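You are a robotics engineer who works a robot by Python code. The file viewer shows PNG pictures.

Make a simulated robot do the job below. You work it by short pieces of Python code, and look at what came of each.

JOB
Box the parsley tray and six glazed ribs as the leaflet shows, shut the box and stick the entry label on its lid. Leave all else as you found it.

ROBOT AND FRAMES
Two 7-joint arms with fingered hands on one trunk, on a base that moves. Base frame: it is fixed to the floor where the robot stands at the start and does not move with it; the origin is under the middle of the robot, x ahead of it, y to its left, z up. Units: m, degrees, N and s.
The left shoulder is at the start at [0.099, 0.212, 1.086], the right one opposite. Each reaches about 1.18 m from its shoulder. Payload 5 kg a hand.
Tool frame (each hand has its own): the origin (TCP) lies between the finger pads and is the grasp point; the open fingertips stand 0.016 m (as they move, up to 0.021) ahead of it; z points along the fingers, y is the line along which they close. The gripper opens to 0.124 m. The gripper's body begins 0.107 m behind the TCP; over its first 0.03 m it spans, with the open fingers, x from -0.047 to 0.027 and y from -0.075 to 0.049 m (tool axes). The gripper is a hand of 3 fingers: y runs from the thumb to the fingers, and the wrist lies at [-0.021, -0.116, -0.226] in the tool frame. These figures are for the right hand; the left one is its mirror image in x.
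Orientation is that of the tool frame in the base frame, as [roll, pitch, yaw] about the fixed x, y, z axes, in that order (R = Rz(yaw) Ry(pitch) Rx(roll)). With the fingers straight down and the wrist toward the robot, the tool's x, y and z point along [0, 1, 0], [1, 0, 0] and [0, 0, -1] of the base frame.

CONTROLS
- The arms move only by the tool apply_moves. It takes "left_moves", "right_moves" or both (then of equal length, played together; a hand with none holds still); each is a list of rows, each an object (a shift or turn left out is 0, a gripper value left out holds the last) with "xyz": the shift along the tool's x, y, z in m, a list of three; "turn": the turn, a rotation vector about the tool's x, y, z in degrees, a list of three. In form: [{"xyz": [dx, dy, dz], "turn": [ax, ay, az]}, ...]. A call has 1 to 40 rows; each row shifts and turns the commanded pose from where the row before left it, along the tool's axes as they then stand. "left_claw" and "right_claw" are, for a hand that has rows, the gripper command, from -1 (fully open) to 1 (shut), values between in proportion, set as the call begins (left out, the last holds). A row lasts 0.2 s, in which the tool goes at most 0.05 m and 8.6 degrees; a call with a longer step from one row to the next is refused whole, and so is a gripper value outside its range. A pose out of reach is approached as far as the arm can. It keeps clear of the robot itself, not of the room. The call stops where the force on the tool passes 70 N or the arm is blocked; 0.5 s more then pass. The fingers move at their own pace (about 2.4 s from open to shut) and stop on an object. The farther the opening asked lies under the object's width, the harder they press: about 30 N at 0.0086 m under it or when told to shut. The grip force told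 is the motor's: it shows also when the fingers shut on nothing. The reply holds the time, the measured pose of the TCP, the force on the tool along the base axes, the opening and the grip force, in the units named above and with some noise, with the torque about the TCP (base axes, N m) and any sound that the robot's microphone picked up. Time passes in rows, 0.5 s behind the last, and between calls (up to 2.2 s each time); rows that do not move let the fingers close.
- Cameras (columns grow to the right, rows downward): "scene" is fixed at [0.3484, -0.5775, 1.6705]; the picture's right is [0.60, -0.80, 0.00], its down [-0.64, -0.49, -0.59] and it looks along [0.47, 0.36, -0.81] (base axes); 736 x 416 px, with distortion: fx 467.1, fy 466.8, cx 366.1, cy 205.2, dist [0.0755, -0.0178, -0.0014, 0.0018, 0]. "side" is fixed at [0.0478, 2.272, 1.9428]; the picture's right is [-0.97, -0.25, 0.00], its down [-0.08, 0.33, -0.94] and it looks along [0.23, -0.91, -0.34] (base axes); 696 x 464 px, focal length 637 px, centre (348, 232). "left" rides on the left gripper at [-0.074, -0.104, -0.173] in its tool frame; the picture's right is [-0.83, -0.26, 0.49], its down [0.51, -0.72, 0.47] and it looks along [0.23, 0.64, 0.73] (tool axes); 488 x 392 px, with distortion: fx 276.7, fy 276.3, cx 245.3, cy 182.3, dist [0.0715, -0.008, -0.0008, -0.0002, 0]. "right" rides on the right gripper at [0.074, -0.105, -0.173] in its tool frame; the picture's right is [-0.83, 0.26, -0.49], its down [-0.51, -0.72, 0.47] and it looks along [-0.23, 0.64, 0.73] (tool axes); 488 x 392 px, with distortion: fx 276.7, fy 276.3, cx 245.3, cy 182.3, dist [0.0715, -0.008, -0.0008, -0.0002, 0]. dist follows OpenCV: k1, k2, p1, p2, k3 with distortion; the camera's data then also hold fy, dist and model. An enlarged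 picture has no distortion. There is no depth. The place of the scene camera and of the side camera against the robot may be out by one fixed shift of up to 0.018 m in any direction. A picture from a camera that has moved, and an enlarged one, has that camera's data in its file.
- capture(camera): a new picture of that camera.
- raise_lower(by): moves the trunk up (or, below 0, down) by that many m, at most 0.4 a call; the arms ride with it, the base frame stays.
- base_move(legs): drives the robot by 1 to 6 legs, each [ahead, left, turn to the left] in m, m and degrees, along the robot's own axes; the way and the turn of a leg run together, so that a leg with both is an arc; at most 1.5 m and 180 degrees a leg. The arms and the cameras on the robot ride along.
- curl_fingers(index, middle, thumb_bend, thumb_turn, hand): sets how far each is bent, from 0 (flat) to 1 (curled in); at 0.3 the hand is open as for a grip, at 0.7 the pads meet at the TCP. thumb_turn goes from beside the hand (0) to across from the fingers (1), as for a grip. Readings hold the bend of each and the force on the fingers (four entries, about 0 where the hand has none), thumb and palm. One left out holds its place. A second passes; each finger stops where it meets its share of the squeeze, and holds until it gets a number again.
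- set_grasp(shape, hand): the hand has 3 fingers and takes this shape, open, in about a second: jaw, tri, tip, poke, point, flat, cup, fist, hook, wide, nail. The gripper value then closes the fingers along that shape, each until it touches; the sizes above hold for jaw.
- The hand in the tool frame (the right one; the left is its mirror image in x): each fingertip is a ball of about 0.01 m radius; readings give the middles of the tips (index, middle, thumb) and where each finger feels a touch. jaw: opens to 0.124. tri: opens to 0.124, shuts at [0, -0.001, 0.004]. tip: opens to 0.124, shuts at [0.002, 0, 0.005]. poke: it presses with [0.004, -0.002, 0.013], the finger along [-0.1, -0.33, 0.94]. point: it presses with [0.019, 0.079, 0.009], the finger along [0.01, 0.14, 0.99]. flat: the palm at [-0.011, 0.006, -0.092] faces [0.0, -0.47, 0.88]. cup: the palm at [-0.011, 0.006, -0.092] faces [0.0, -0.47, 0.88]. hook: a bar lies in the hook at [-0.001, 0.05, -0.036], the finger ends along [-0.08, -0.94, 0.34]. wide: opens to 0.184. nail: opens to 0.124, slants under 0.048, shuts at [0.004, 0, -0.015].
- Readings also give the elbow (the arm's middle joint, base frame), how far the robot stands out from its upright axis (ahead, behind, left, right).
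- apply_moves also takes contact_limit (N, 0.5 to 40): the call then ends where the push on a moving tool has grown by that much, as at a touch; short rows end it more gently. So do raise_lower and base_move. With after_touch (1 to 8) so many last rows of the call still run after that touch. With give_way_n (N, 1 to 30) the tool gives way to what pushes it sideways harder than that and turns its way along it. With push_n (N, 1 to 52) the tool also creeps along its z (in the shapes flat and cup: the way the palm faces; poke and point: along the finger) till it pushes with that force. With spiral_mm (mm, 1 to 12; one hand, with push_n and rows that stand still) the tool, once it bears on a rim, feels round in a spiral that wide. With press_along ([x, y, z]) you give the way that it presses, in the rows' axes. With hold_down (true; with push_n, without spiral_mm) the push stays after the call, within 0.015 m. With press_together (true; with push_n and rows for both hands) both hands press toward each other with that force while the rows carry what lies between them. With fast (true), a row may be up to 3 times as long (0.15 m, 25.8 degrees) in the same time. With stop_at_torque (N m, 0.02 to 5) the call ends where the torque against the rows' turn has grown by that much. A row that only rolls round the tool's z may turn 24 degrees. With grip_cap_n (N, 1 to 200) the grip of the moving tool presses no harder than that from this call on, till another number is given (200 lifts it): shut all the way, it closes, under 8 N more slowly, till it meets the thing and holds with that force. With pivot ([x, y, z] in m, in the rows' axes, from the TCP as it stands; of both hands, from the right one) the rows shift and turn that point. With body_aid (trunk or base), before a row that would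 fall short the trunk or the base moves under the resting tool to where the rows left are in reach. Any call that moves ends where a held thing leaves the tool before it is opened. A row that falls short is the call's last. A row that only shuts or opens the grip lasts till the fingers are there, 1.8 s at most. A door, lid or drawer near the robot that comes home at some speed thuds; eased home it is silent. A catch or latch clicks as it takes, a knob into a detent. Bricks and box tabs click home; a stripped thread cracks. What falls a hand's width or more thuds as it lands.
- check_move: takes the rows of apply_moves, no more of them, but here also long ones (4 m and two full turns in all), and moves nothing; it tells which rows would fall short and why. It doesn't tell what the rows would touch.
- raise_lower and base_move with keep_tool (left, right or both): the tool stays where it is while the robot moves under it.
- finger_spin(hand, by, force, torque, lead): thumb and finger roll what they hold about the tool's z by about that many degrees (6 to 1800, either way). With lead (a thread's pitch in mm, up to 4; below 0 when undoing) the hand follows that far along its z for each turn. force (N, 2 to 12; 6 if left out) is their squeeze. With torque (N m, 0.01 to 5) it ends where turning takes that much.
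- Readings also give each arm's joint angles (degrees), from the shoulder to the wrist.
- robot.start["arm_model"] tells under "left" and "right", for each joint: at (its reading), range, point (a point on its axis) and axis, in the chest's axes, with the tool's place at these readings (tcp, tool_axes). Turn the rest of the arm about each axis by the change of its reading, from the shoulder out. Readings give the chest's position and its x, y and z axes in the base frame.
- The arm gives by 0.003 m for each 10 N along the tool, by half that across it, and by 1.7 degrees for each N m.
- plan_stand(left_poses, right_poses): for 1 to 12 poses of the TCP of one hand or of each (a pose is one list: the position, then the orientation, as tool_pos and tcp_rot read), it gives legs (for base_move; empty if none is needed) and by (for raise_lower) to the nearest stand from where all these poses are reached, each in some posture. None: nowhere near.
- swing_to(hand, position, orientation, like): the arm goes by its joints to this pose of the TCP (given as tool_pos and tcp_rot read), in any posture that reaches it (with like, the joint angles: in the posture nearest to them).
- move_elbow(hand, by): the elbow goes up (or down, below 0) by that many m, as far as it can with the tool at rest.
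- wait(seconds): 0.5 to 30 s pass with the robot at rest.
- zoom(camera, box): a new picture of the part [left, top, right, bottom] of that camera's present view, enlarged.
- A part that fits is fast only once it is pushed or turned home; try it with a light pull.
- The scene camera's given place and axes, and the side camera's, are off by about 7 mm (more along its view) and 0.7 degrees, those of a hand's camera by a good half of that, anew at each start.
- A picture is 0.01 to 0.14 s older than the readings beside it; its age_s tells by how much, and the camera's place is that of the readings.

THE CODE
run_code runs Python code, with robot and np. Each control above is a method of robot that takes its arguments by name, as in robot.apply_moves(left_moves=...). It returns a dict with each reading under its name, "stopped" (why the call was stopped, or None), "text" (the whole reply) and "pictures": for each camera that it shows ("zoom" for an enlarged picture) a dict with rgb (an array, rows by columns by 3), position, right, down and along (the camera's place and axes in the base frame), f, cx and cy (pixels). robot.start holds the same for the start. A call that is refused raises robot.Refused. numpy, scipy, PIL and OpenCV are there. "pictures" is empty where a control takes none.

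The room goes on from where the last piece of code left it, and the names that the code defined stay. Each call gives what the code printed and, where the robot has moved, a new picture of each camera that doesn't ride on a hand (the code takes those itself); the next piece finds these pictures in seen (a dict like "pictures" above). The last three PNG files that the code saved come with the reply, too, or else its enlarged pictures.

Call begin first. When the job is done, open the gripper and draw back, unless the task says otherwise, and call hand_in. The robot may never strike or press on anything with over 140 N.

Request:
begin()

```text
The code runs in /workdir/runs/start0.
time: 0.0
left_tool_pos: [0.6467, -0.0725, 1.1136]
left_tcp_rot: [-179.9, 0.0, 90.0]
left_force: [-0.6, 1.1, -0.6]
left_torque: [0.0, -0.02, 0.01]
left_gripper_width: 0.1237
left_grip_force: 0.0
left_shape: jaw
left_bend: [0.3, 0.3, 0.3, 0.97]
left_finger forces: [0.1, 0.0, 0.0, 0.0, 0.0, 0.0]
left_fingertips: [[-0.009, 0.0707, 0.0034], [0.0166, 0.0719, 0.0052], [-0.0007, -0.0718, 0.0019]]
left_joint angles: [130.8, 19.8, -61.5, 113.5, 66.3, -115.2, 80.7]
left_elbow: [0.5559, 0.3436, 1.144]
right_tool_pos: [0.5328, -0.5252, 1.1388]
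right_tcp_rot: [180.0, -0.1, 90.1]
right_force: [0.2, -0.1, 0.0]
right_torque: [0.03, -0.02, 0.03]
right_gripper_width: 0.1236
right_grip_force: 0.0
right_shape: jaw
right_bend: [0.3, 0.3, 0.3, 0.97]
right_finger forces: [0.0, 0.0, 0.0, 0.0, 0.0, 0.1]
right_fingertips: [[0.0092, 0.0711, 0.0042], [-0.0161, 0.0712, 0.0048], [-0.0003, -0.0721, 0.0018]]
right_joint angles: [40.0, 84.1, 40.7, 117.5, 89.0, -98.8, 23.9]
right_elbow: [0.1278, -0.6918, 1.062]
trunk travel left (down, up): [-0.275, 0.288]
robot x, y, heading: [-0.0012, -0.0023, -0.1]
stands out: [0.742, 0.297, 0.428, 0.77]
chest position: [0.0823, 0.0004, 1.0964]
chest axes: [[0.8074, 0.0, -0.59], [0.0, 1.0, 0.0], [0.59, 0.0, 0.8074]]
at 0 s; pictures: scene, side
```

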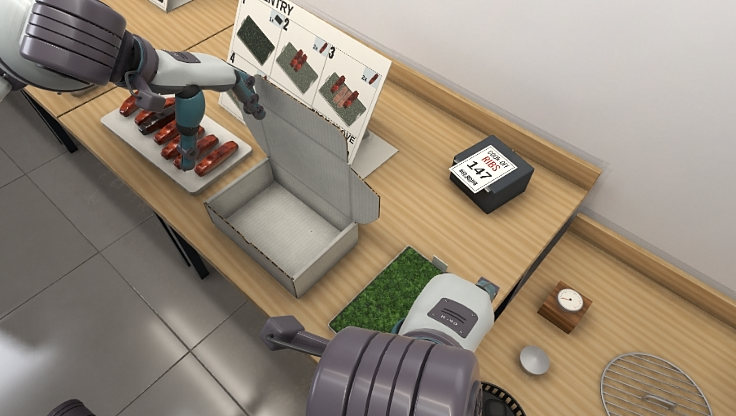

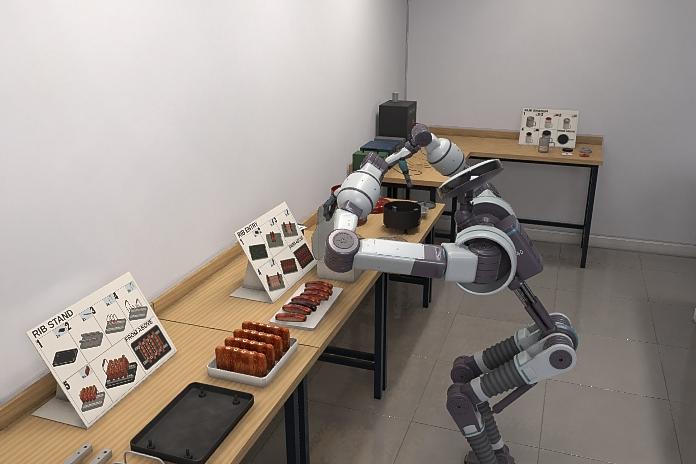

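```python
from PIL import Image
import json
print(robot.start.keys())
print(json.dumps(robot.start['arm_model'], default=str)[:3000])
def save(p,name,scale=1):
    im=Image.fromarray(np.asarray(p['rgb']).astype(np.uint8))
    if scale!=1: im=im.resize((int(im.width*scale),int(im.height*scale)),Image.LANCZOS)
    im.save(name)
r=robot.zoom(camera='scene',box=[205,0,405,170]); print(r['text']); save(r['pictures']['zoom'],'a.png')
r=robot.zoom(camera='side',box=[225,190,335,310]); save(r['pictures']['zoom'],'b.png')
r=robot.capture(camera='left'); save(r['pictures']['left'],'c.png',2)
print({k:v for k,v in r['pictures']['left'].items() if k!='rgb'})
```

```text
dict_keys(['stopped', 'text', 'time', 'left_tool_pos', 'left_tcp_rot', 'left_force', 'left_torque', 'left_gripper_width', 'left_grip_force', 'left_shape', 'left_bend', 'left_finger forces', 'left_fingertips', 'left_joint angles', 'left_elbow', 'right_tool_pos', 'right_tcp_rot', 'right_force', 'right_torque', 'right_gripper_width', 'right_grip_force', 'right_shape', 'right_bend', 'right_finger forces', 'right_fingertips', 'right_joint angles', 'right_elbow', 'trunk travel left (down, up)', 'robot x, y, heading', 'stands out', 'chest position', 'chest axes', 'pictures', 'arm_model'])
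{"left": {"at": [130.8, 19.79, -61.48, 113.52, 66.3, -115.17, 80.67], "range": [[-66.0, 170.0], [-23.0, 147.0], [-147.0, 147.0], [2.0, 144.0], [-164.0, 164.0], [-115.0, 115.0], [-172.0, 172.0]], "point": [[0.02, 0.1279, 0.0], [0.02, 0.2117, 0.0], [0.1222, 0.2603, 0.0882], [0.3577, 0.344, 0.3141], [0.3285, 0.2171, 0.3796], [0.2192, -0.0511, 0.459], [0.2719, -0.0511, 0.443]], "axis": [[0.0, -1.0, 0.0], [-0.6534, 0.0, 0.757], [-0.7123, -0.3386, -0.6148], [0.6965, -0.4492, -0.5596], [0.3637, 0.8932, -0.2643], [-0.2864, -0.1628, -0.9442], [-0.9569, -0.0005, 0.2903]], "slides": [false, false, false, false, false, false, false], "tcp": [0.4457, -0.0724, 0.3451], "tool_axes": [[-0.0007, 1.0, -0.0004], [0.8078, 0.0008, 0.5895], [0.5895, 0.0001, -0.8078]]}, "right": {"at": [39.99, 84.12, 40.7, 117.5, 89.04, -98.83, 23.9], "range": [[-66.0, 170.0], [-23.0, 147.0], [-147.0, 147.0], [2.0, 144.0], [-164.0, 164.0], [-115.0, 115.0], [-172.0, 172.0]], "point": [[0.02, -0.128, 0.0], [0.02, -0.2117, 0.0], [0.0294, -0.3545, -0.0113], [0.0574, -0.69, -0.0022], [0.0784, -0.6663, 0.1401], [0.1129, -0.5461, 0.4131], [0.1656, -0.5461, 0.3972]], "axis": [[0.0, -1.0, 0.0], [-0.7661, 0.0, -0.6427], [0.0658, -0.9947, -0.0784], [-0.9843, -0.0776, 0.1586], [0.115, 0.4002, 0.9092], [0.1175, -0.9143, 0.3876], [0.9571, 0.0001, -0.2898]], "slides": [false, false, false, false, false, false, false], "tcp": [0.3395, -0.5247, 0.2994], "tool_axes": [[-0.0001, 1.0, 0.0003], [0.8074, -0.0001, 0.5899], [0.5899, 0.0002, -0.8074]]}}
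2.49 times; it has an f, cx and cy of its own
{'position': array([ 0.5417, -0.1464,  1.287 ]), 'right': array([-0.2622, -0.8302, -0.492 ]), 'down': array([-0.7228,  0.5067, -0.4699]), 'along': array([ 0.6394,  0.2324, -0.7329]), 'f': 276.7, 'cx': 245.3, 'cy': 182.3, 'fy': 276.3, 'dist': array([ 0.0715, -0.008 , -0.0008, -0.0002,  0.    ]), 'model': 'radial', 'age_s': 0.094}
at 0 s; pictures: a.png, b.png, c.png
```

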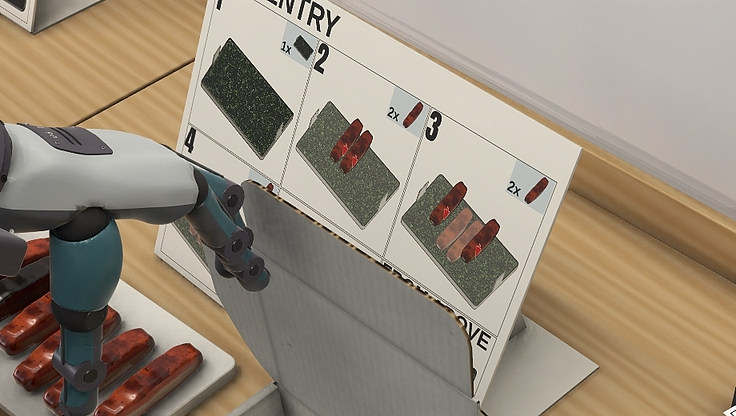

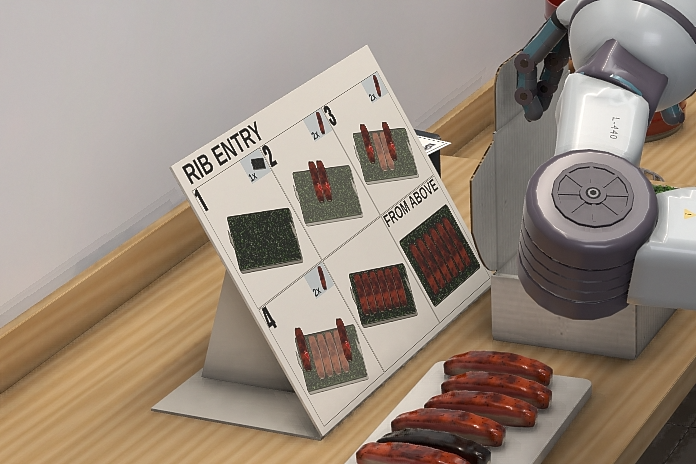

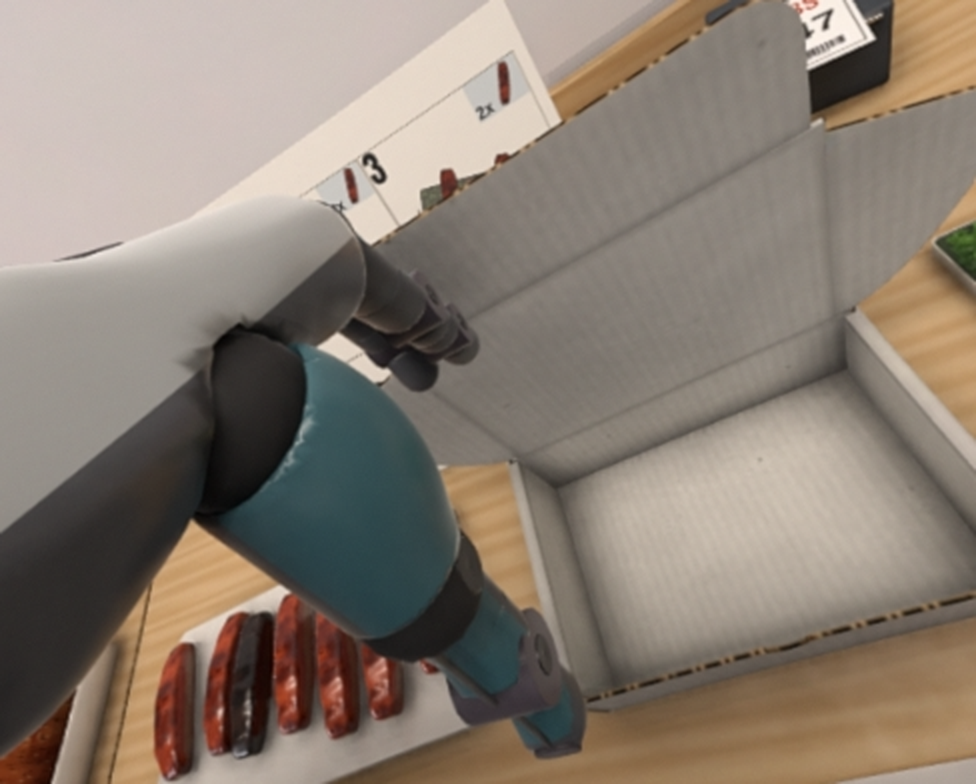

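```python
r=robot.zoom(camera='side',box=[272,230,322,280]); save(r['pictures']['zoom'],'a.png',1.5)
r=robot.zoom(camera='scene',box=[300,220,540,380]); save(r['pictures']['zoom'],'b.png',1.5)
r=robot.capture(camera='right'); save(r['pictures']['right'],'c.png',2)
print({k:v for k,v in r['pictures']['right'].items() if k!='rgb'})
print({k:v for k,v in robot.start['pictures']['scene'].items() if k!='rgb'})
print({k:v for k,v in robot.start['pictures']['side'].items() if k!='rgb'})
```

```text
{'position': array([ 0.4282, -0.4513,  1.3117]), 'right': array([ 0.2629, -0.8297,  0.4924]), 'down': array([-0.7213, -0.508 , -0.4708]), 'along': array([ 0.6408, -0.2313, -0.7321]), 'f': 276.7, 'cx': 245.3, 'cy': 182.3, 'fy': 276.3, 'dist': array([ 0.0715, -0.008 , -0.0008, -0.0002,  0.    ]), 'model': 'radial', 'age_s': 0.096}
{'position': array([ 0.3484, -0.5775,  1.6705]), 'right': array([ 0.6044, -0.7966,  0.    ]), 'down': array([-0.6444, -0.4889, -0.588 ]), 'along': array([ 0.4684,  0.3554, -0.8089]), 'f': 467.1, 'cx': 366.1, 'cy': 205.2, 'fy': 466.8, 'dist': array([ 0.0755, -0.0178, -0.0014,  0.0018,  0.    ]), 'model': 'radial', 'age_s': 0.094}
{'position': array([0.0478, 2.272 , 1.9428]), 'right': array([-0.9691, -0.2467,  0.    ]), 'down': array([-0.0849,  0.3334, -0.939 ]), 'along': array([ 0.2316, -0.91  , -0.344 ]), 'f': 637.4, 'cx': 348.0, 'cy': 232.0, 'age_s': 0.114}
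at 0 s; pictures: a.png, b.png, c.png
```

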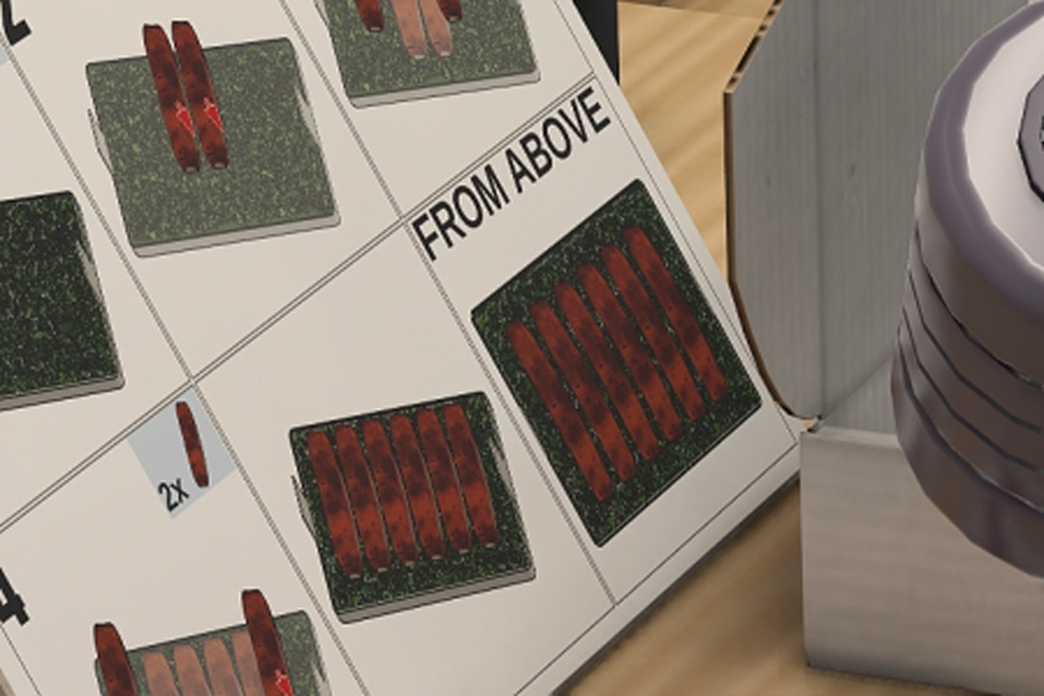

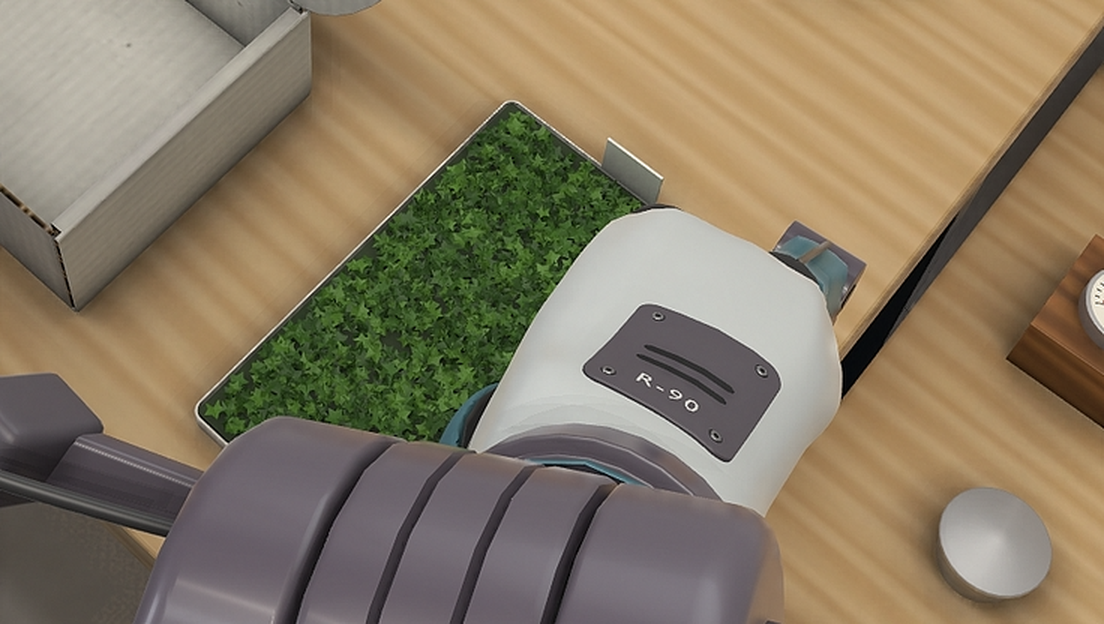

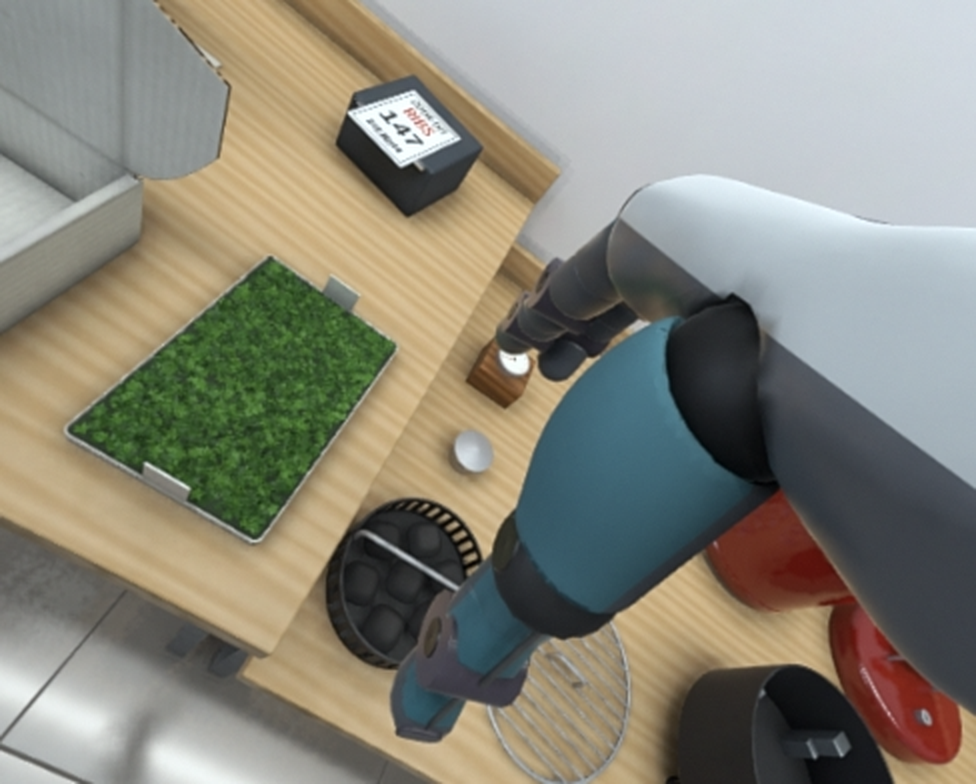

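```python
r=robot.zoom(camera='scene',box=[420,115,560,225]); save(r['pictures']['zoom'],'a.png',1.5)
r=robot.zoom(camera='scene',box=[180,60,400,310]); save(r['pictures']['zoom'],'b.png',2)
r=robot.zoom(camera='side',box=[255,265,355,335]); save(r['pictures']['zoom'],'c.png',1.5)
```

```text
at 0 s; pictures: a.png, b.png, c.png
```

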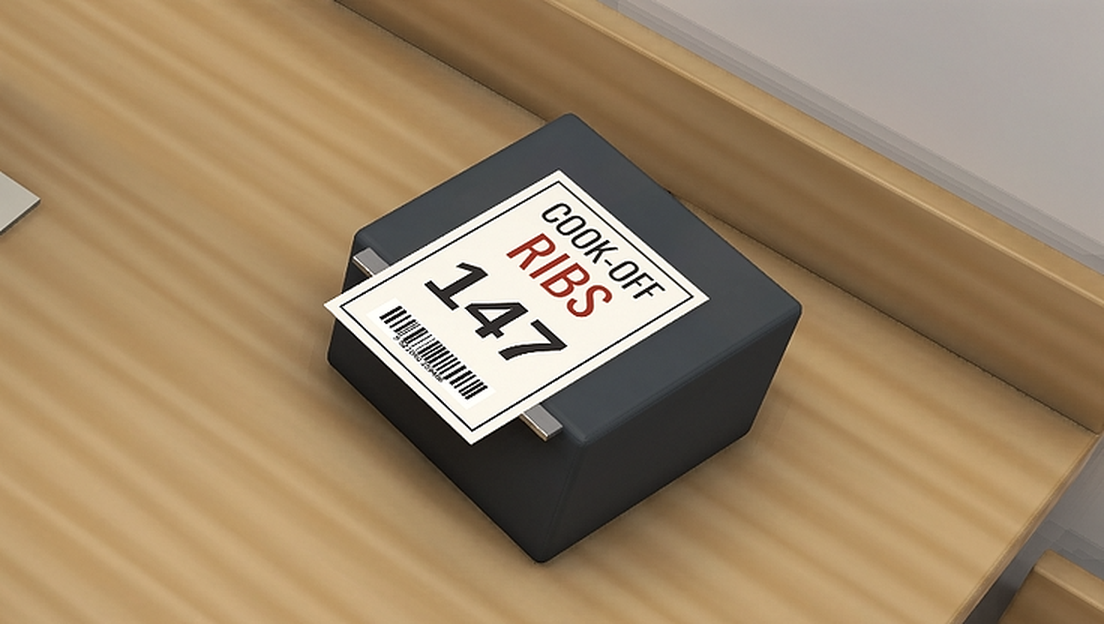

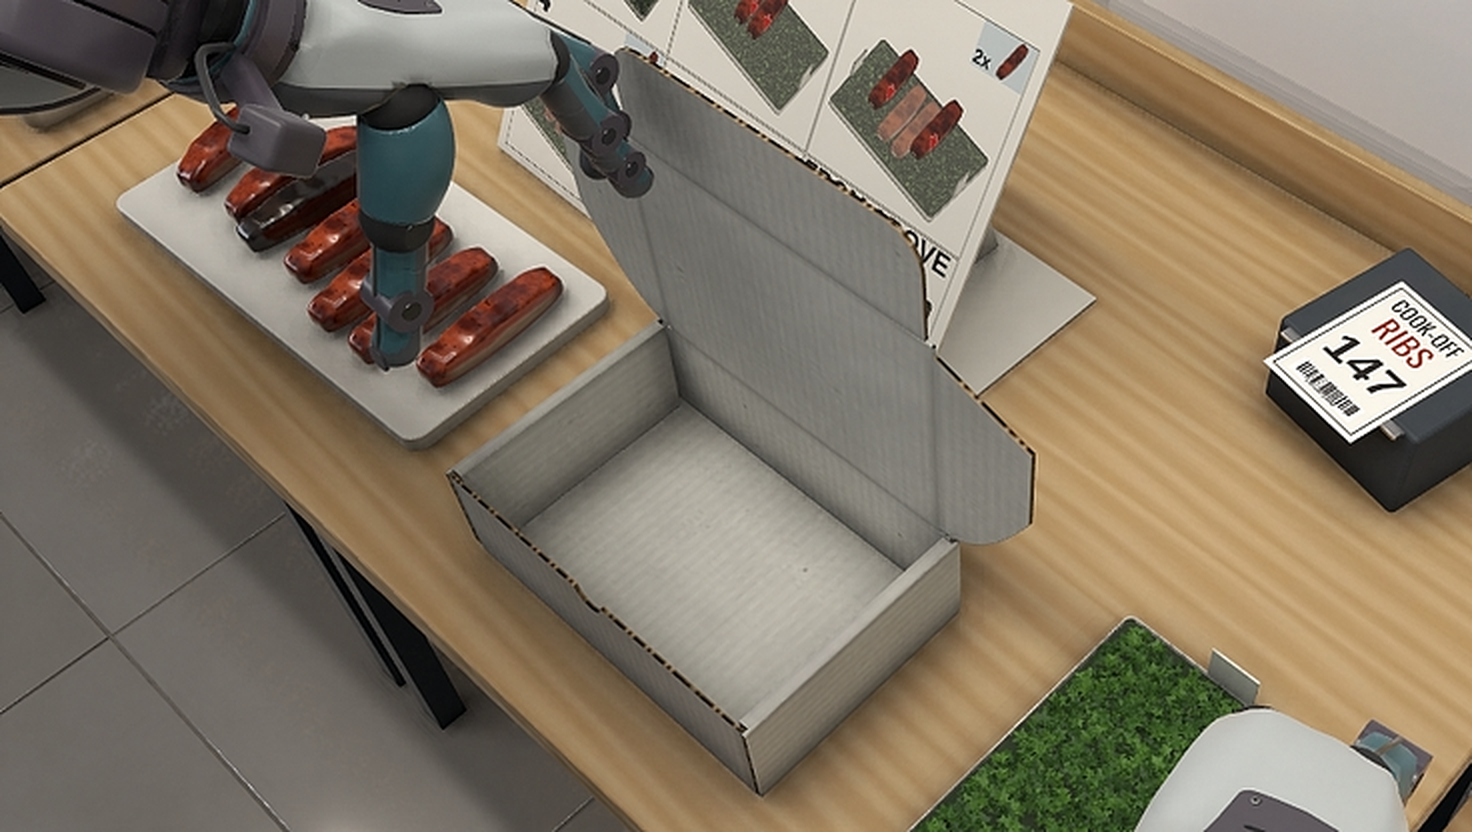

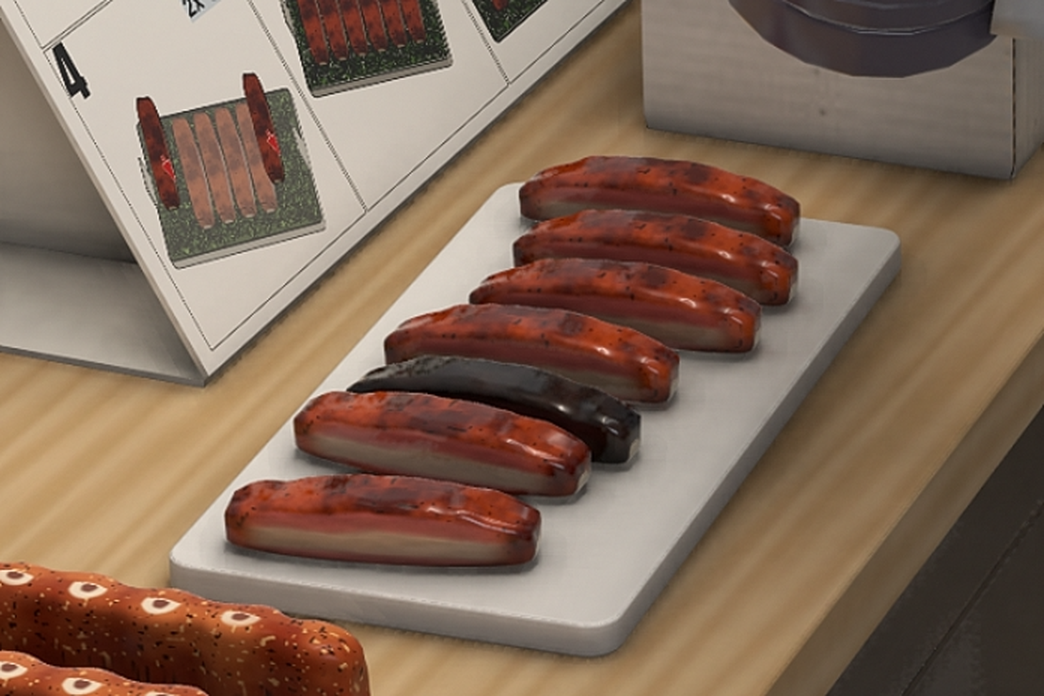

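```python
import cv2
from scipy.spatial.transform import Rotation as Rot
np.set_printoptions(precision=4,suppress=True,linewidth=160)
def K_of(p):
    return np.array([[p['f'],0,p['cx']],[0,p.get('fy',p['f']),p['cy']],[0,0,1.]]), np.array(p.get('dist',np.zeros(5)),float)
def Rc(p): return np.array([p['right'],p['down'],p['along']],float).T
def ray(p,u,v):
    K,d=K_of(p)
    x=cv2.undistortPoints(np.array([[[u,v]]],float),K,d)[0,0]
    w=Rc(p)@np.array([x[0],x[1],1.]); return np.array(p['position'],float), w/np.linalg.norm(w)
def onz(p,u,v,z):
    o,w=ray(p,u,v); return o+w*(z-o[2])/w[2]
def tri(obs,verbose=True):
    A=np.zeros((3,3));b=np.zeros(3);rs=[]
    for p,u,v in obs:
        o,w=ray(p,u,v);M=np.eye(3)-np.outer(w,w);A+=M;b+=M@o;rs.append((o,M))
    X=np.linalg.solve(A,b)
    res=[np.linalg.norm(M@(X-o))*1000 for o,M in rs]
    return X,np.round(res,1)
def proj(p,X):
    X=np.atleast_2d(np.array(X,float));K,d=K_of(p)
    Y=(X-np.array(p['position']))@Rc(p)
    return cv2.projectPoints(Y,np.zeros(3),np.zeros(3),K,d)[0][:,0]
S0=robot.start['pictures']['scene'];D0=robot.start['pictures']['side']
L0=robot.capture(camera='left')['pictures']['left'];R0=robot.capture(camera='right')['pictures']['right']
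print('tray far-left', tri([(S0,300+511/4.6,220+101/4.6),(R0,272/2,257/2)]))
print('tray near-left', tri([(S0,300+196/4.6,220+410/4.6),(R0,66/2,431/2)]))
print('box back right top', tri([(S0,358,223),(R0,138/2,178/2),(L0,855/2,310/2)]))
print('box back right bot', tri([(S0,358,243),(R0,141/2,240/2)]))
print('box back left top', tri([(S0,268.5,157.5),(L0,512/2,462/2),(D0,272+803/20.9,230+430/20.9-8.3+8.3)]))
print('label corner', tri([(S0,420+470/7.886,115+443/7.886+15),(R0,402/2,167/2)]))
```

```text
tray far-left (array([ 0.8092, -0.3447,  0.8424]), array([0.1, 0.1]))
tray near-left (array([ 0.7091, -0.2133,  0.4709]), array([15.2, 15.2]))
box back right top (array([ 0.7287, -0.2666,  0.9404]), array([2.8, 2.8, 0.2]))
box back right bot (array([ 0.7213, -0.2735,  0.8833]), array([1., 1.]))
box back left top (array([ 0.7584, -0.028 ,  0.9602]), array([20.2, 17.3, 37.4]))
label corner (array([ 0.9778, -0.399 ,  0.8982]), array([1.2, 1.2]))
at 0 s; pictures: none, as the robot has not moved
```

```python
ST=dict(robot.start)
def upd(r):
    for k,v in r.items():
        if k not in('pictures',): ST[k]=v
    return r
def RPY(r,p,y): return Rot.from_euler('xyz',[r,p,y],degrees=True).as_matrix()
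def toRPY(R): return Rot.from_matrix(R).as_euler('xyz',degrees=True)
def pose(h): return np.array(ST[h+'_tool_pos'],float), RPY(*ST[h+'_tcp_rot'])
def Rz(a): return Rot.from_euler('z',a,degrees=True).as_matrix()
def Ry(a): return Rot.from_euler('y',a,degrees=True).as_matrix()
def Rx(a): return Rot.from_euler('x',a,degrees=True).as_matrix()
RD=np.array([[0,1,0],[1,0,0],[0,0,-1.]]).T
def rows_between(p0,R0,p1,R1,step=0.04,astep=7,n=None):
    rv=Rot.from_matrix(R0.T@R1).as_rotvec()
    if n is None: n=max(1,int(np.ceil(max(np.linalg.norm(p1-p0)/step,np.degrees(np.linalg.norm(rv))/astep))))
    rows=[];R=R0.copy();dR=Rot.from_rotvec(rv/n).as_matrix()
    for i in range(n):
        rows.append({'xyz':[float(x) for x in R.T@((p1-p0)/n)],'turn':[float(x) for x in np.degrees(rv/n)]});R=R@dR
    return rows
def path_rows(h,wps,step=0.04,astep=7,start=None):
    p,R=start if start is not None else pose(h);rows=[]
    for q,Q in wps:
        q=p if q is None else np.array(q,float);Q=R if Q is None else Q
        rows+=rows_between(p,R,q,Q,step,astep);p,R=q,Q
    return rows
def brief(h,r=None):
    s=f"{h} t={ST['time']} pos={np.array(ST[h+'_tool_pos'])} rot={np.array(ST[h+'_tcp_rot'])} F={ST[h+'_force']} T={ST[h+'_torque']} w={ST[h+'_gripper_width']} g={ST[h+'_grip_force']} ff={ST[h+'_finger forces']}"
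    if r is not None:
        if r.get('stopped'): s+=f"\n  STOPPED: {r['stopped']}"
        for l in r['text'].split('\n'):
            if not any(l.startswith(k) for k in ('left_','right_','time','trunk travel','robot x','stands out','chest')): s+='\n  >> '+l
    print(s)
def path(h,wps,step=0.04,astep=7,claw=None,quiet=False,still=0,**kw):
    rows=path_rows(h,wps,step,astep)+[{'xyz':[0,0,0]}]*still
    for i in range(0,len(rows),40):
        a={h+'_moves':rows[i:i+40]}
        if claw is not None: a[h+'_claw']=claw
        r=upd(robot.apply_moves(**a,**kw))
        if r.get('stopped'): break
    if not quiet or r.get('stopped'): brief(h,r)
    return r
def go(h,p=None,R=None,**kw): return path(h,[(p,R)],**kw)
def chk(h,wps,start=None):
    r=robot.check_move(**{h+'_moves':path_rows(h,wps,step=0.2,astep=30,start=start)}); print(r['text']); return r
def claw(h,c,n=1,**kw):
    r=upd(robot.apply_moves(**{h+'_moves':[{'xyz':[0,0,0]}]*n,h+'_claw':c},**kw)); brief(h,r); return r
P={}
def cap(cam,name,scale=2,show=True):
    p=robot.capture(camera=cam)['pictures'][cam];P[name]=scaled(p,scale)
    if show: save(P[name],name+'.png')
    return P[name]
def scaled(p,s):
    q=dict(p);im=Image.fromarray(np.asarray(p['rgb']).astype(np.uint8))
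    if s!=1:
        q['rgb']=np.asarray(im.resize((int(im.width*s),int(im.height*s)),Image.LANCZOS))
        q['f']=p['f']*s;q['fy']=p.get('fy',p['f'])*s;q['cx']=(p['cx']+.5)*s-.5;q['cy']=(p['cy']+.5)*s-.5
    return q
def zm(cam,box,name,scale=1.5,show=True):
    p=robot.zoom(camera=cam,box=[int(round(b)) for b in box])['pictures']['zoom'];P[name]=scaled(p,scale)
    if show: save(P[name],name+'.png')
    return P[name]
chk('left',[([0.55,0.25,1.2],RD)])
chk('right',[([0.45,-0.75,1.2],RD)])
```

```text
every row is in reach
left fingertips at the last pose, as now bent (base frame): [[0.62, 0.241, 1.196], [0.621, 0.266, 1.195], [0.477, 0.25, 1.198]]
every row is in reach
right fingertips at the last pose, as now bent (base frame): [[0.521, -0.74, 1.197], [0.522, -0.765, 1.196], [0.378, -0.749, 1.199]]
at 0 s; pictures: scene, side
```

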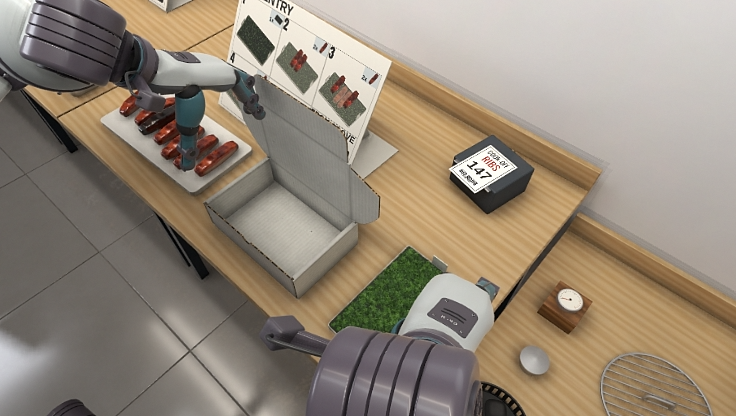

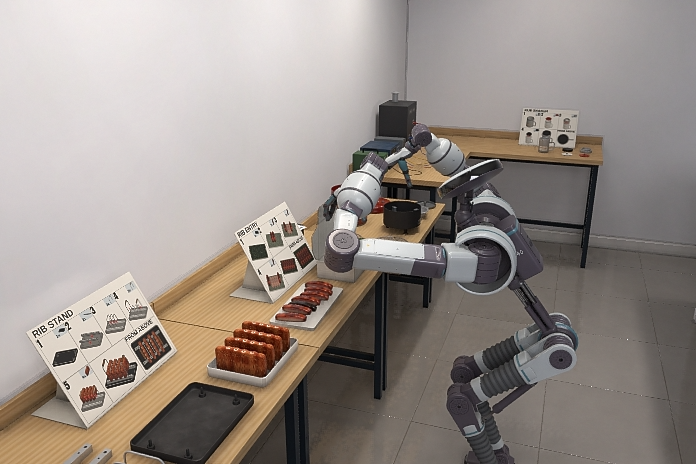

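```python
path('left',[([0.56,-0.07,1.14],RD),([0.53,0.28,1.12],RD)])
cap('left','L1')
path('right',[([0.48,-0.5,1.12],RD)])
cap('right','R1')
path('right',[([0.45,-0.75,1.14],RD)])
zm('scene',[80,0,560,400],'S1',2)
```

```text
left t=3.0 pos=[0.5299 0.2783 1.1194] rot=[-179.9    0.1   90. ] F=[0.3, 0.2, 0.6] T=[-0.03, -0.02, 0.01] w=0.1237 g=0.1 ff=[0.1, 0.0, 0.0, 0.0, 0.0, 0.1]
  >> left joints allow a turn about the tool's z of: [170.0, -40.0]
right t=3.8 pos=[ 0.4802 -0.5004  1.12  ] rot=[179.8  -0.1  90.1] F=[-0.1, 0.3, 1.1] T=[-0.01, 0.0, -0.02] w=0.1238 g=0.1 ff=[0.1, 0.0, 0.1, 0.0, 0.0, 0.0]
  >> right joints allow a turn about the tool's z of: [40.0, -190.0]
right t=5.7 pos=[ 0.4489 -0.748   1.1399] rot=[179.9  -0.1  90. ] F=[0.1, -0.4, 0.4] T=[0.01, 0.03, 0.02] w=0.1238 g=0.0 ff=[0.1, 0.1, 0.0, 0.0, 0.0, 0.0]
  >> right joints allow a turn about the tool's z of: [60.0, -50.0]
at 6 s; pictures: scene, side, L1.png, R1.png, S1.png
```

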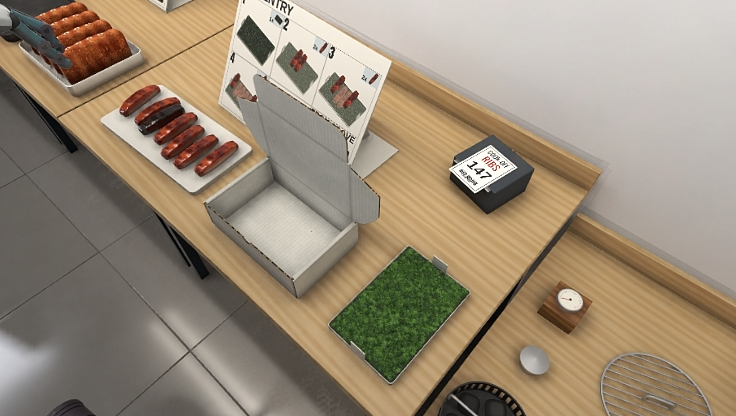

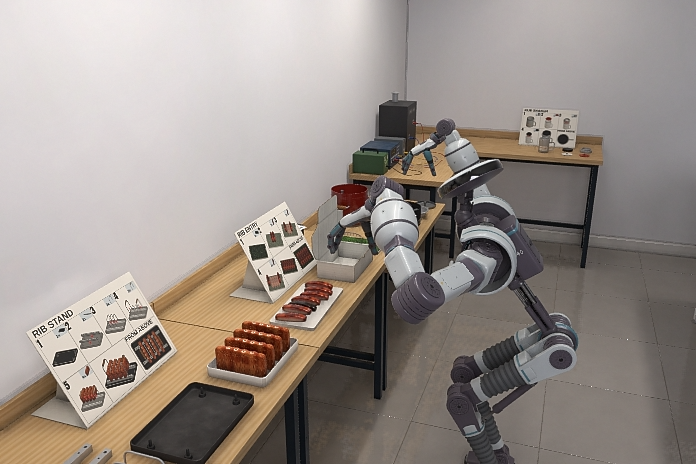

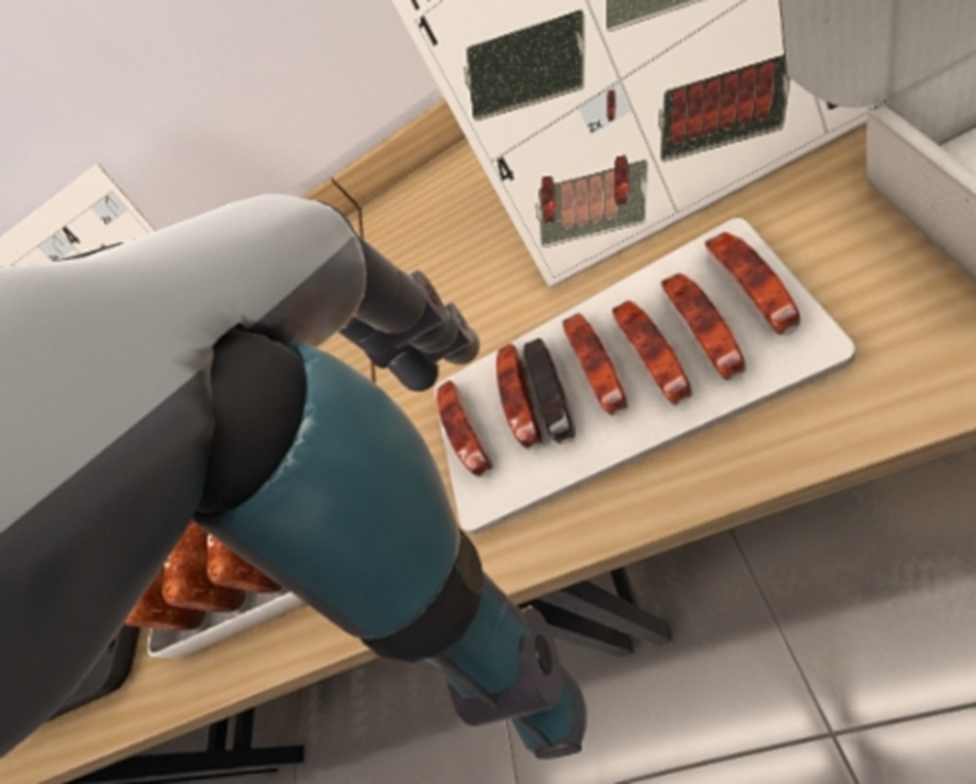

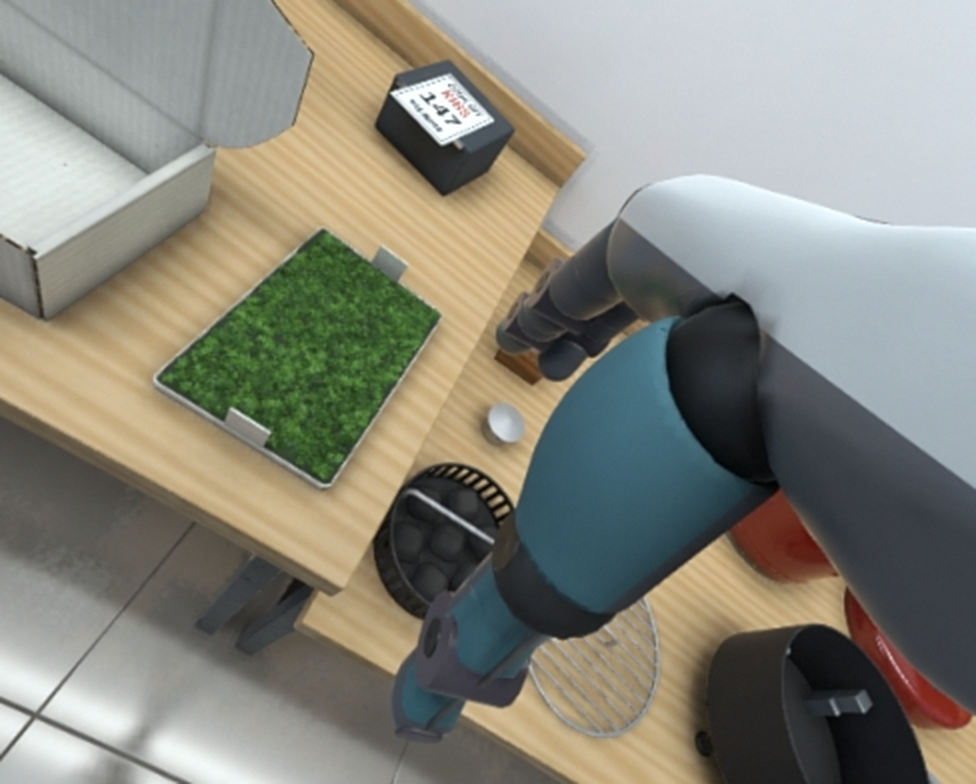

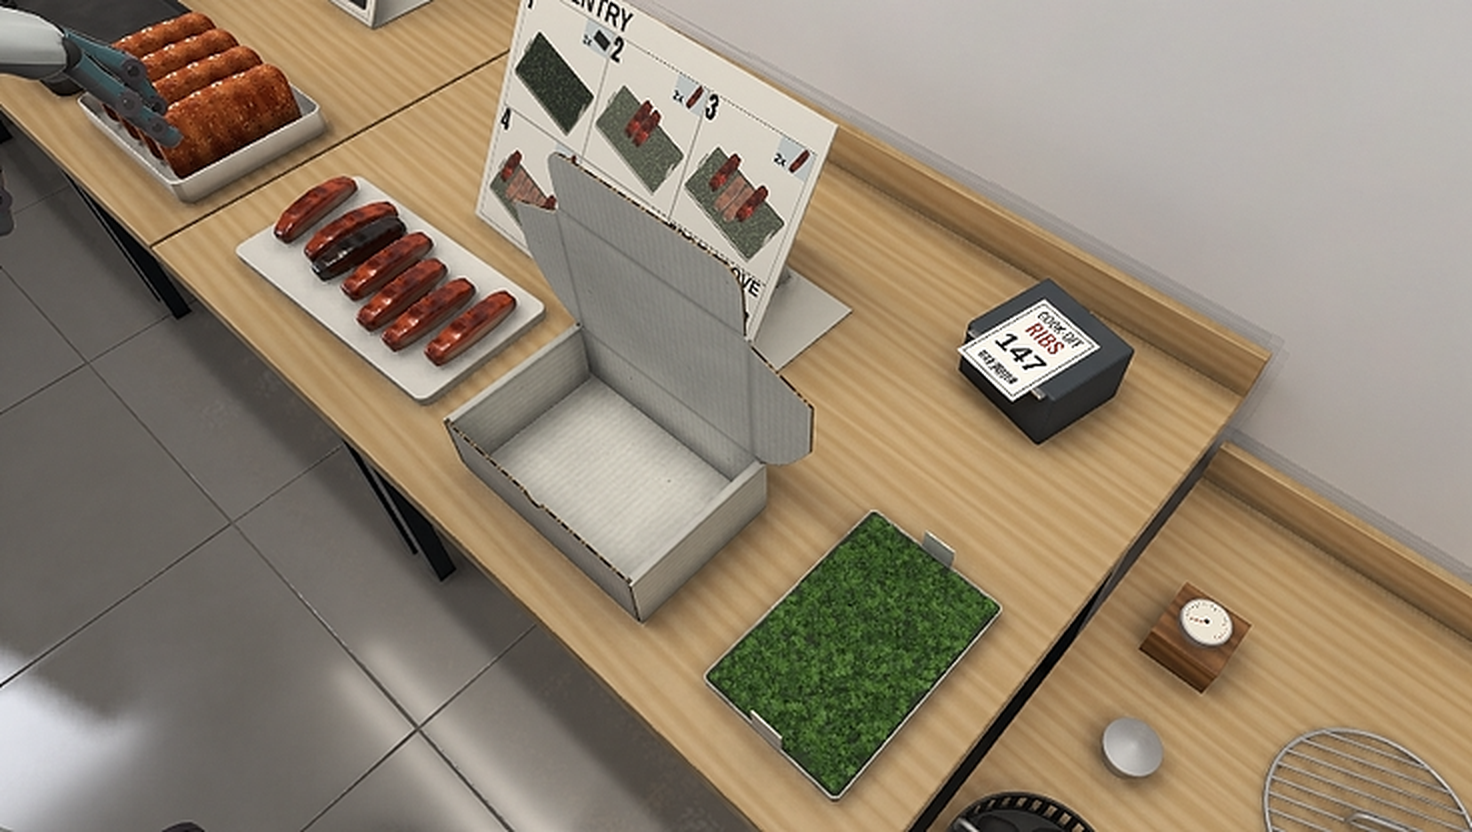

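```python
P['L0']=scaled(L0,2);P['R0']=scaled(R0,2)
def T(name,**obs):
    X,res=tri([(P[k],*v) for k,v in obs.items()]);print(f'{name:22s}',X,res);return X
T('tray FL',S1=(874,510),R1=(324,229),R0=(272,257))
T('tray FR',S1=(1002,607),R1=(442,315),R0=(398,347))
T('tray NL',S1=(705,678),R1=(154,380),R0=(66,431))
T('tray NR',S1=(836,799),R1=(326,487),R0=(256,542))
T('box BR top',S1=(766,463),R1=(214,148),R0=(140,178),L0=(857,309))
T('box BR bot',S1=(766,503),R1=(208,205),R0=(141,240))
T('box FR top',S1=(633,583),R1=(36,255))
T('box FR bot',S1=(642,622),R1=(45,319))
T('box BL top',S1=(578,325),L0=(512,462),L1=(870,112))
T('box spot',S1=(668,481),R1=(65,164),L0=(761,460))
T('box in BL',S1=(590,374),L0=(558,487))
T('flapR tip',S1=(813,406),R1=(313,55),R0=(229,84))
T('lid TR',S1=(751,340),L0=(822,122))
T('plate FR',S1=(545,309),L1=(740,218))
T('plate NR',S1=(426,401),L1=(855,355))
T('plate NL',S1=(236,250),L1=(468,529))
T('label NR',S1=(1014,401),R1=(445,144),R0=(402,167))
T('label NL',S1=(958,348),R1=(391,92),R0=(349,111))
T('label FR',S1=(1100,345),R1=(495,120),R0=(461,139))
T('label FL',S1=(1045,298),R1=(443,74),R0=(413,90))
T('disp NR bot',S1=(1038,443),R1=(445,194),R0=(408,215))
```

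```text
tray FL                [ 0.7825 -0.3522  0.8758] [2.1 1.6 0.6]
tray FR                [ 0.7759 -0.4952  0.8646] [4.3 3.5 1.7]
tray NL                [ 0.5586 -0.3337  0.8905] [5.  3.1 2.5]
tray NR                [ 0.5555 -0.4723  0.8553] [6.  4.5 2.1]
box BR top             [ 0.7272 -0.2666  0.9438] [2.8 1.8 0.9 0.1]
box BR bot             [ 0.7201 -0.2725  0.8883] [1.1 2.5 1.9]
box FR top             [ 0.5618 -0.2623  0.9633] [1.6 1.6]
box FR bot             [ 0.5571 -0.2665  0.9055] [2.3 2.3]
box BL top             [ 0.7498 -0.0211  0.9402] [4.4 4.8 3. ]
box spot               [ 0.6924 -0.1776  0.8759] [3.1 0.6 2.7]
box in BL              [ 0.733  -0.0409  0.8976] [3.5 3.5]
flapR tip              [ 0.7291 -0.3149  1.0625] [1.3 0.5 1. ]
lid TR                 [ 0.73   -0.2551  1.0951] [1.3 1.3]
plate FR               [0.7753 0.0714 0.8839] [3. 3.]
plate NR               [0.6159 0.0808 0.8781] [3.2 3.2]
plate NL               [0.6218 0.3933 0.9032] [4.2 4.2]
label NR               [ 0.9272 -0.4061  0.9375] [3.2 2.5 2.3]
label NL               [ 0.9525 -0.331   0.9361] [2.  1.7 0.4]
label FR               [ 1.0441 -0.4395  0.9316] [1.7 1.9 1.2]
label FL               [ 1.0792 -0.3606  0.9215] [3.9 4.4 2. ]
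disp NR bot            [ 0.9538 -0.4341  0.8641] [4.  2.4 2.2]
at 6 s; pictures: none, as the robot has not moved
```

```python
CAL={'right':[],'left':[]}
def calshot(h,name):
    upd(robot.wait(seconds=0.5))
    r=robot.capture(camera=h);p=r['pictures'][h];P[name]=scaled(p,2);CAL[h].append(name)
views=[([0.50,-0.55,1.05],RD),
 ([0.60,-0.58,1.02],Rz(25)@RD),
 ([0.66,-0.60,1.05],Rz(50)@Ry(10)@RD),
 ([0.58,-0.50,1.08],Ry(25)@RD),
 ([0.52,-0.42,1.03],Rz(-20)@Ry(10)@RD),
 ([0.50,-0.36,1.08],Rz(15)@Ry(-10)@RD),
 ([0.55,-0.40,1.12],Rz(35)@Ry(15)@RD),
 ([0.50,-0.25,1.10],Rz(20)@Rx(15)@RD),
 ([0.52,-0.20,1.12],Rz(40)@RD)]
chk('right',views)
```

```text
every row is in reach
right fingertips at the last pose, as now bent (base frame): [[0.571, -0.149, 1.114], [0.588, -0.167, 1.113], [0.467, -0.247, 1.117]]
at 6 s; pictures: scene, side
```

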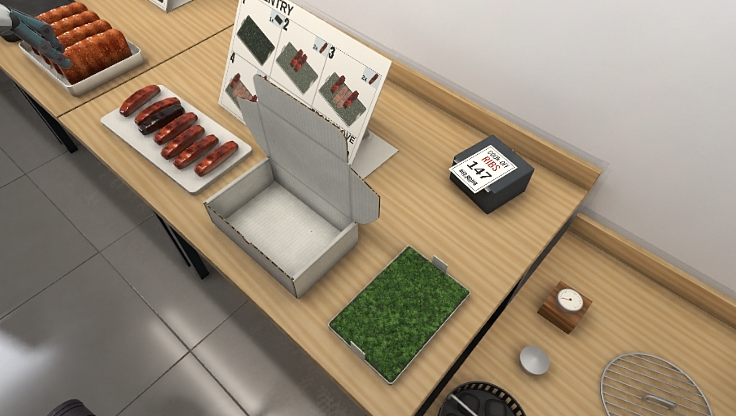

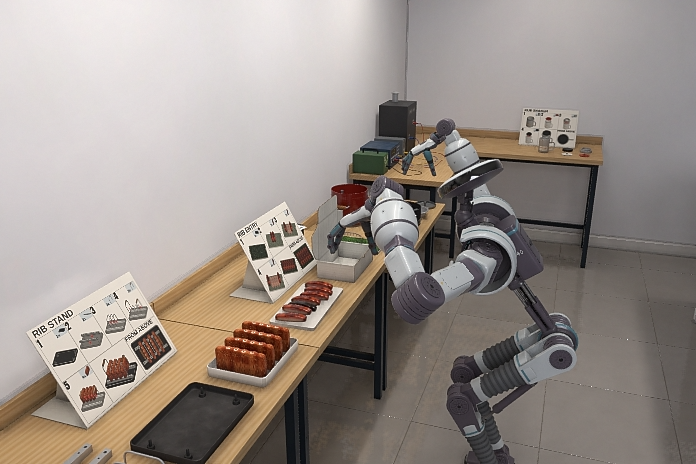

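```python
for i,v in enumerate(views):
    r=go('right',*v,quiet=True)
    if r.get('stopped'): break
    calshot('right',f'RC{i}')
def sheet(names,fn,cols=3,s=0.5):
    ims=[Image.fromarray(P[n]['rgb']) for n in names];w,h=int(ims[0].width*s),int(ims[0].height*s)
    rows=(len(ims)+cols-1)//cols;o=Image.new('RGB',(w*cols,h*rows))
    for i,im in enumerate(ims): o.paste(im.resize((w,h),Image.LANCZOS),((i%cols)*w,(i//cols)*h))
    o.save(fn)
sheet(CAL['right'],'sheet.png')
path('right',[([0.48,-0.5,1.14],RD),([0.45,-0.75,1.14],RD)])
```

```text
right t=28.2 pos=[ 0.4533 -0.7477  1.1409] rot=[179.9   0.   90. ] F=[-0.2, 0.5, -0.5] T=[-0.02, 0.01, 0.0] w=0.1238 g=0.1 ff=[0.1, 0.1, 0.0, 0.0, 0.0, 0.0]
  >> right joints allow a turn about the tool's z of: [60.0, -50.0]
at 28 s; pictures: scene, side, sheet.png
```

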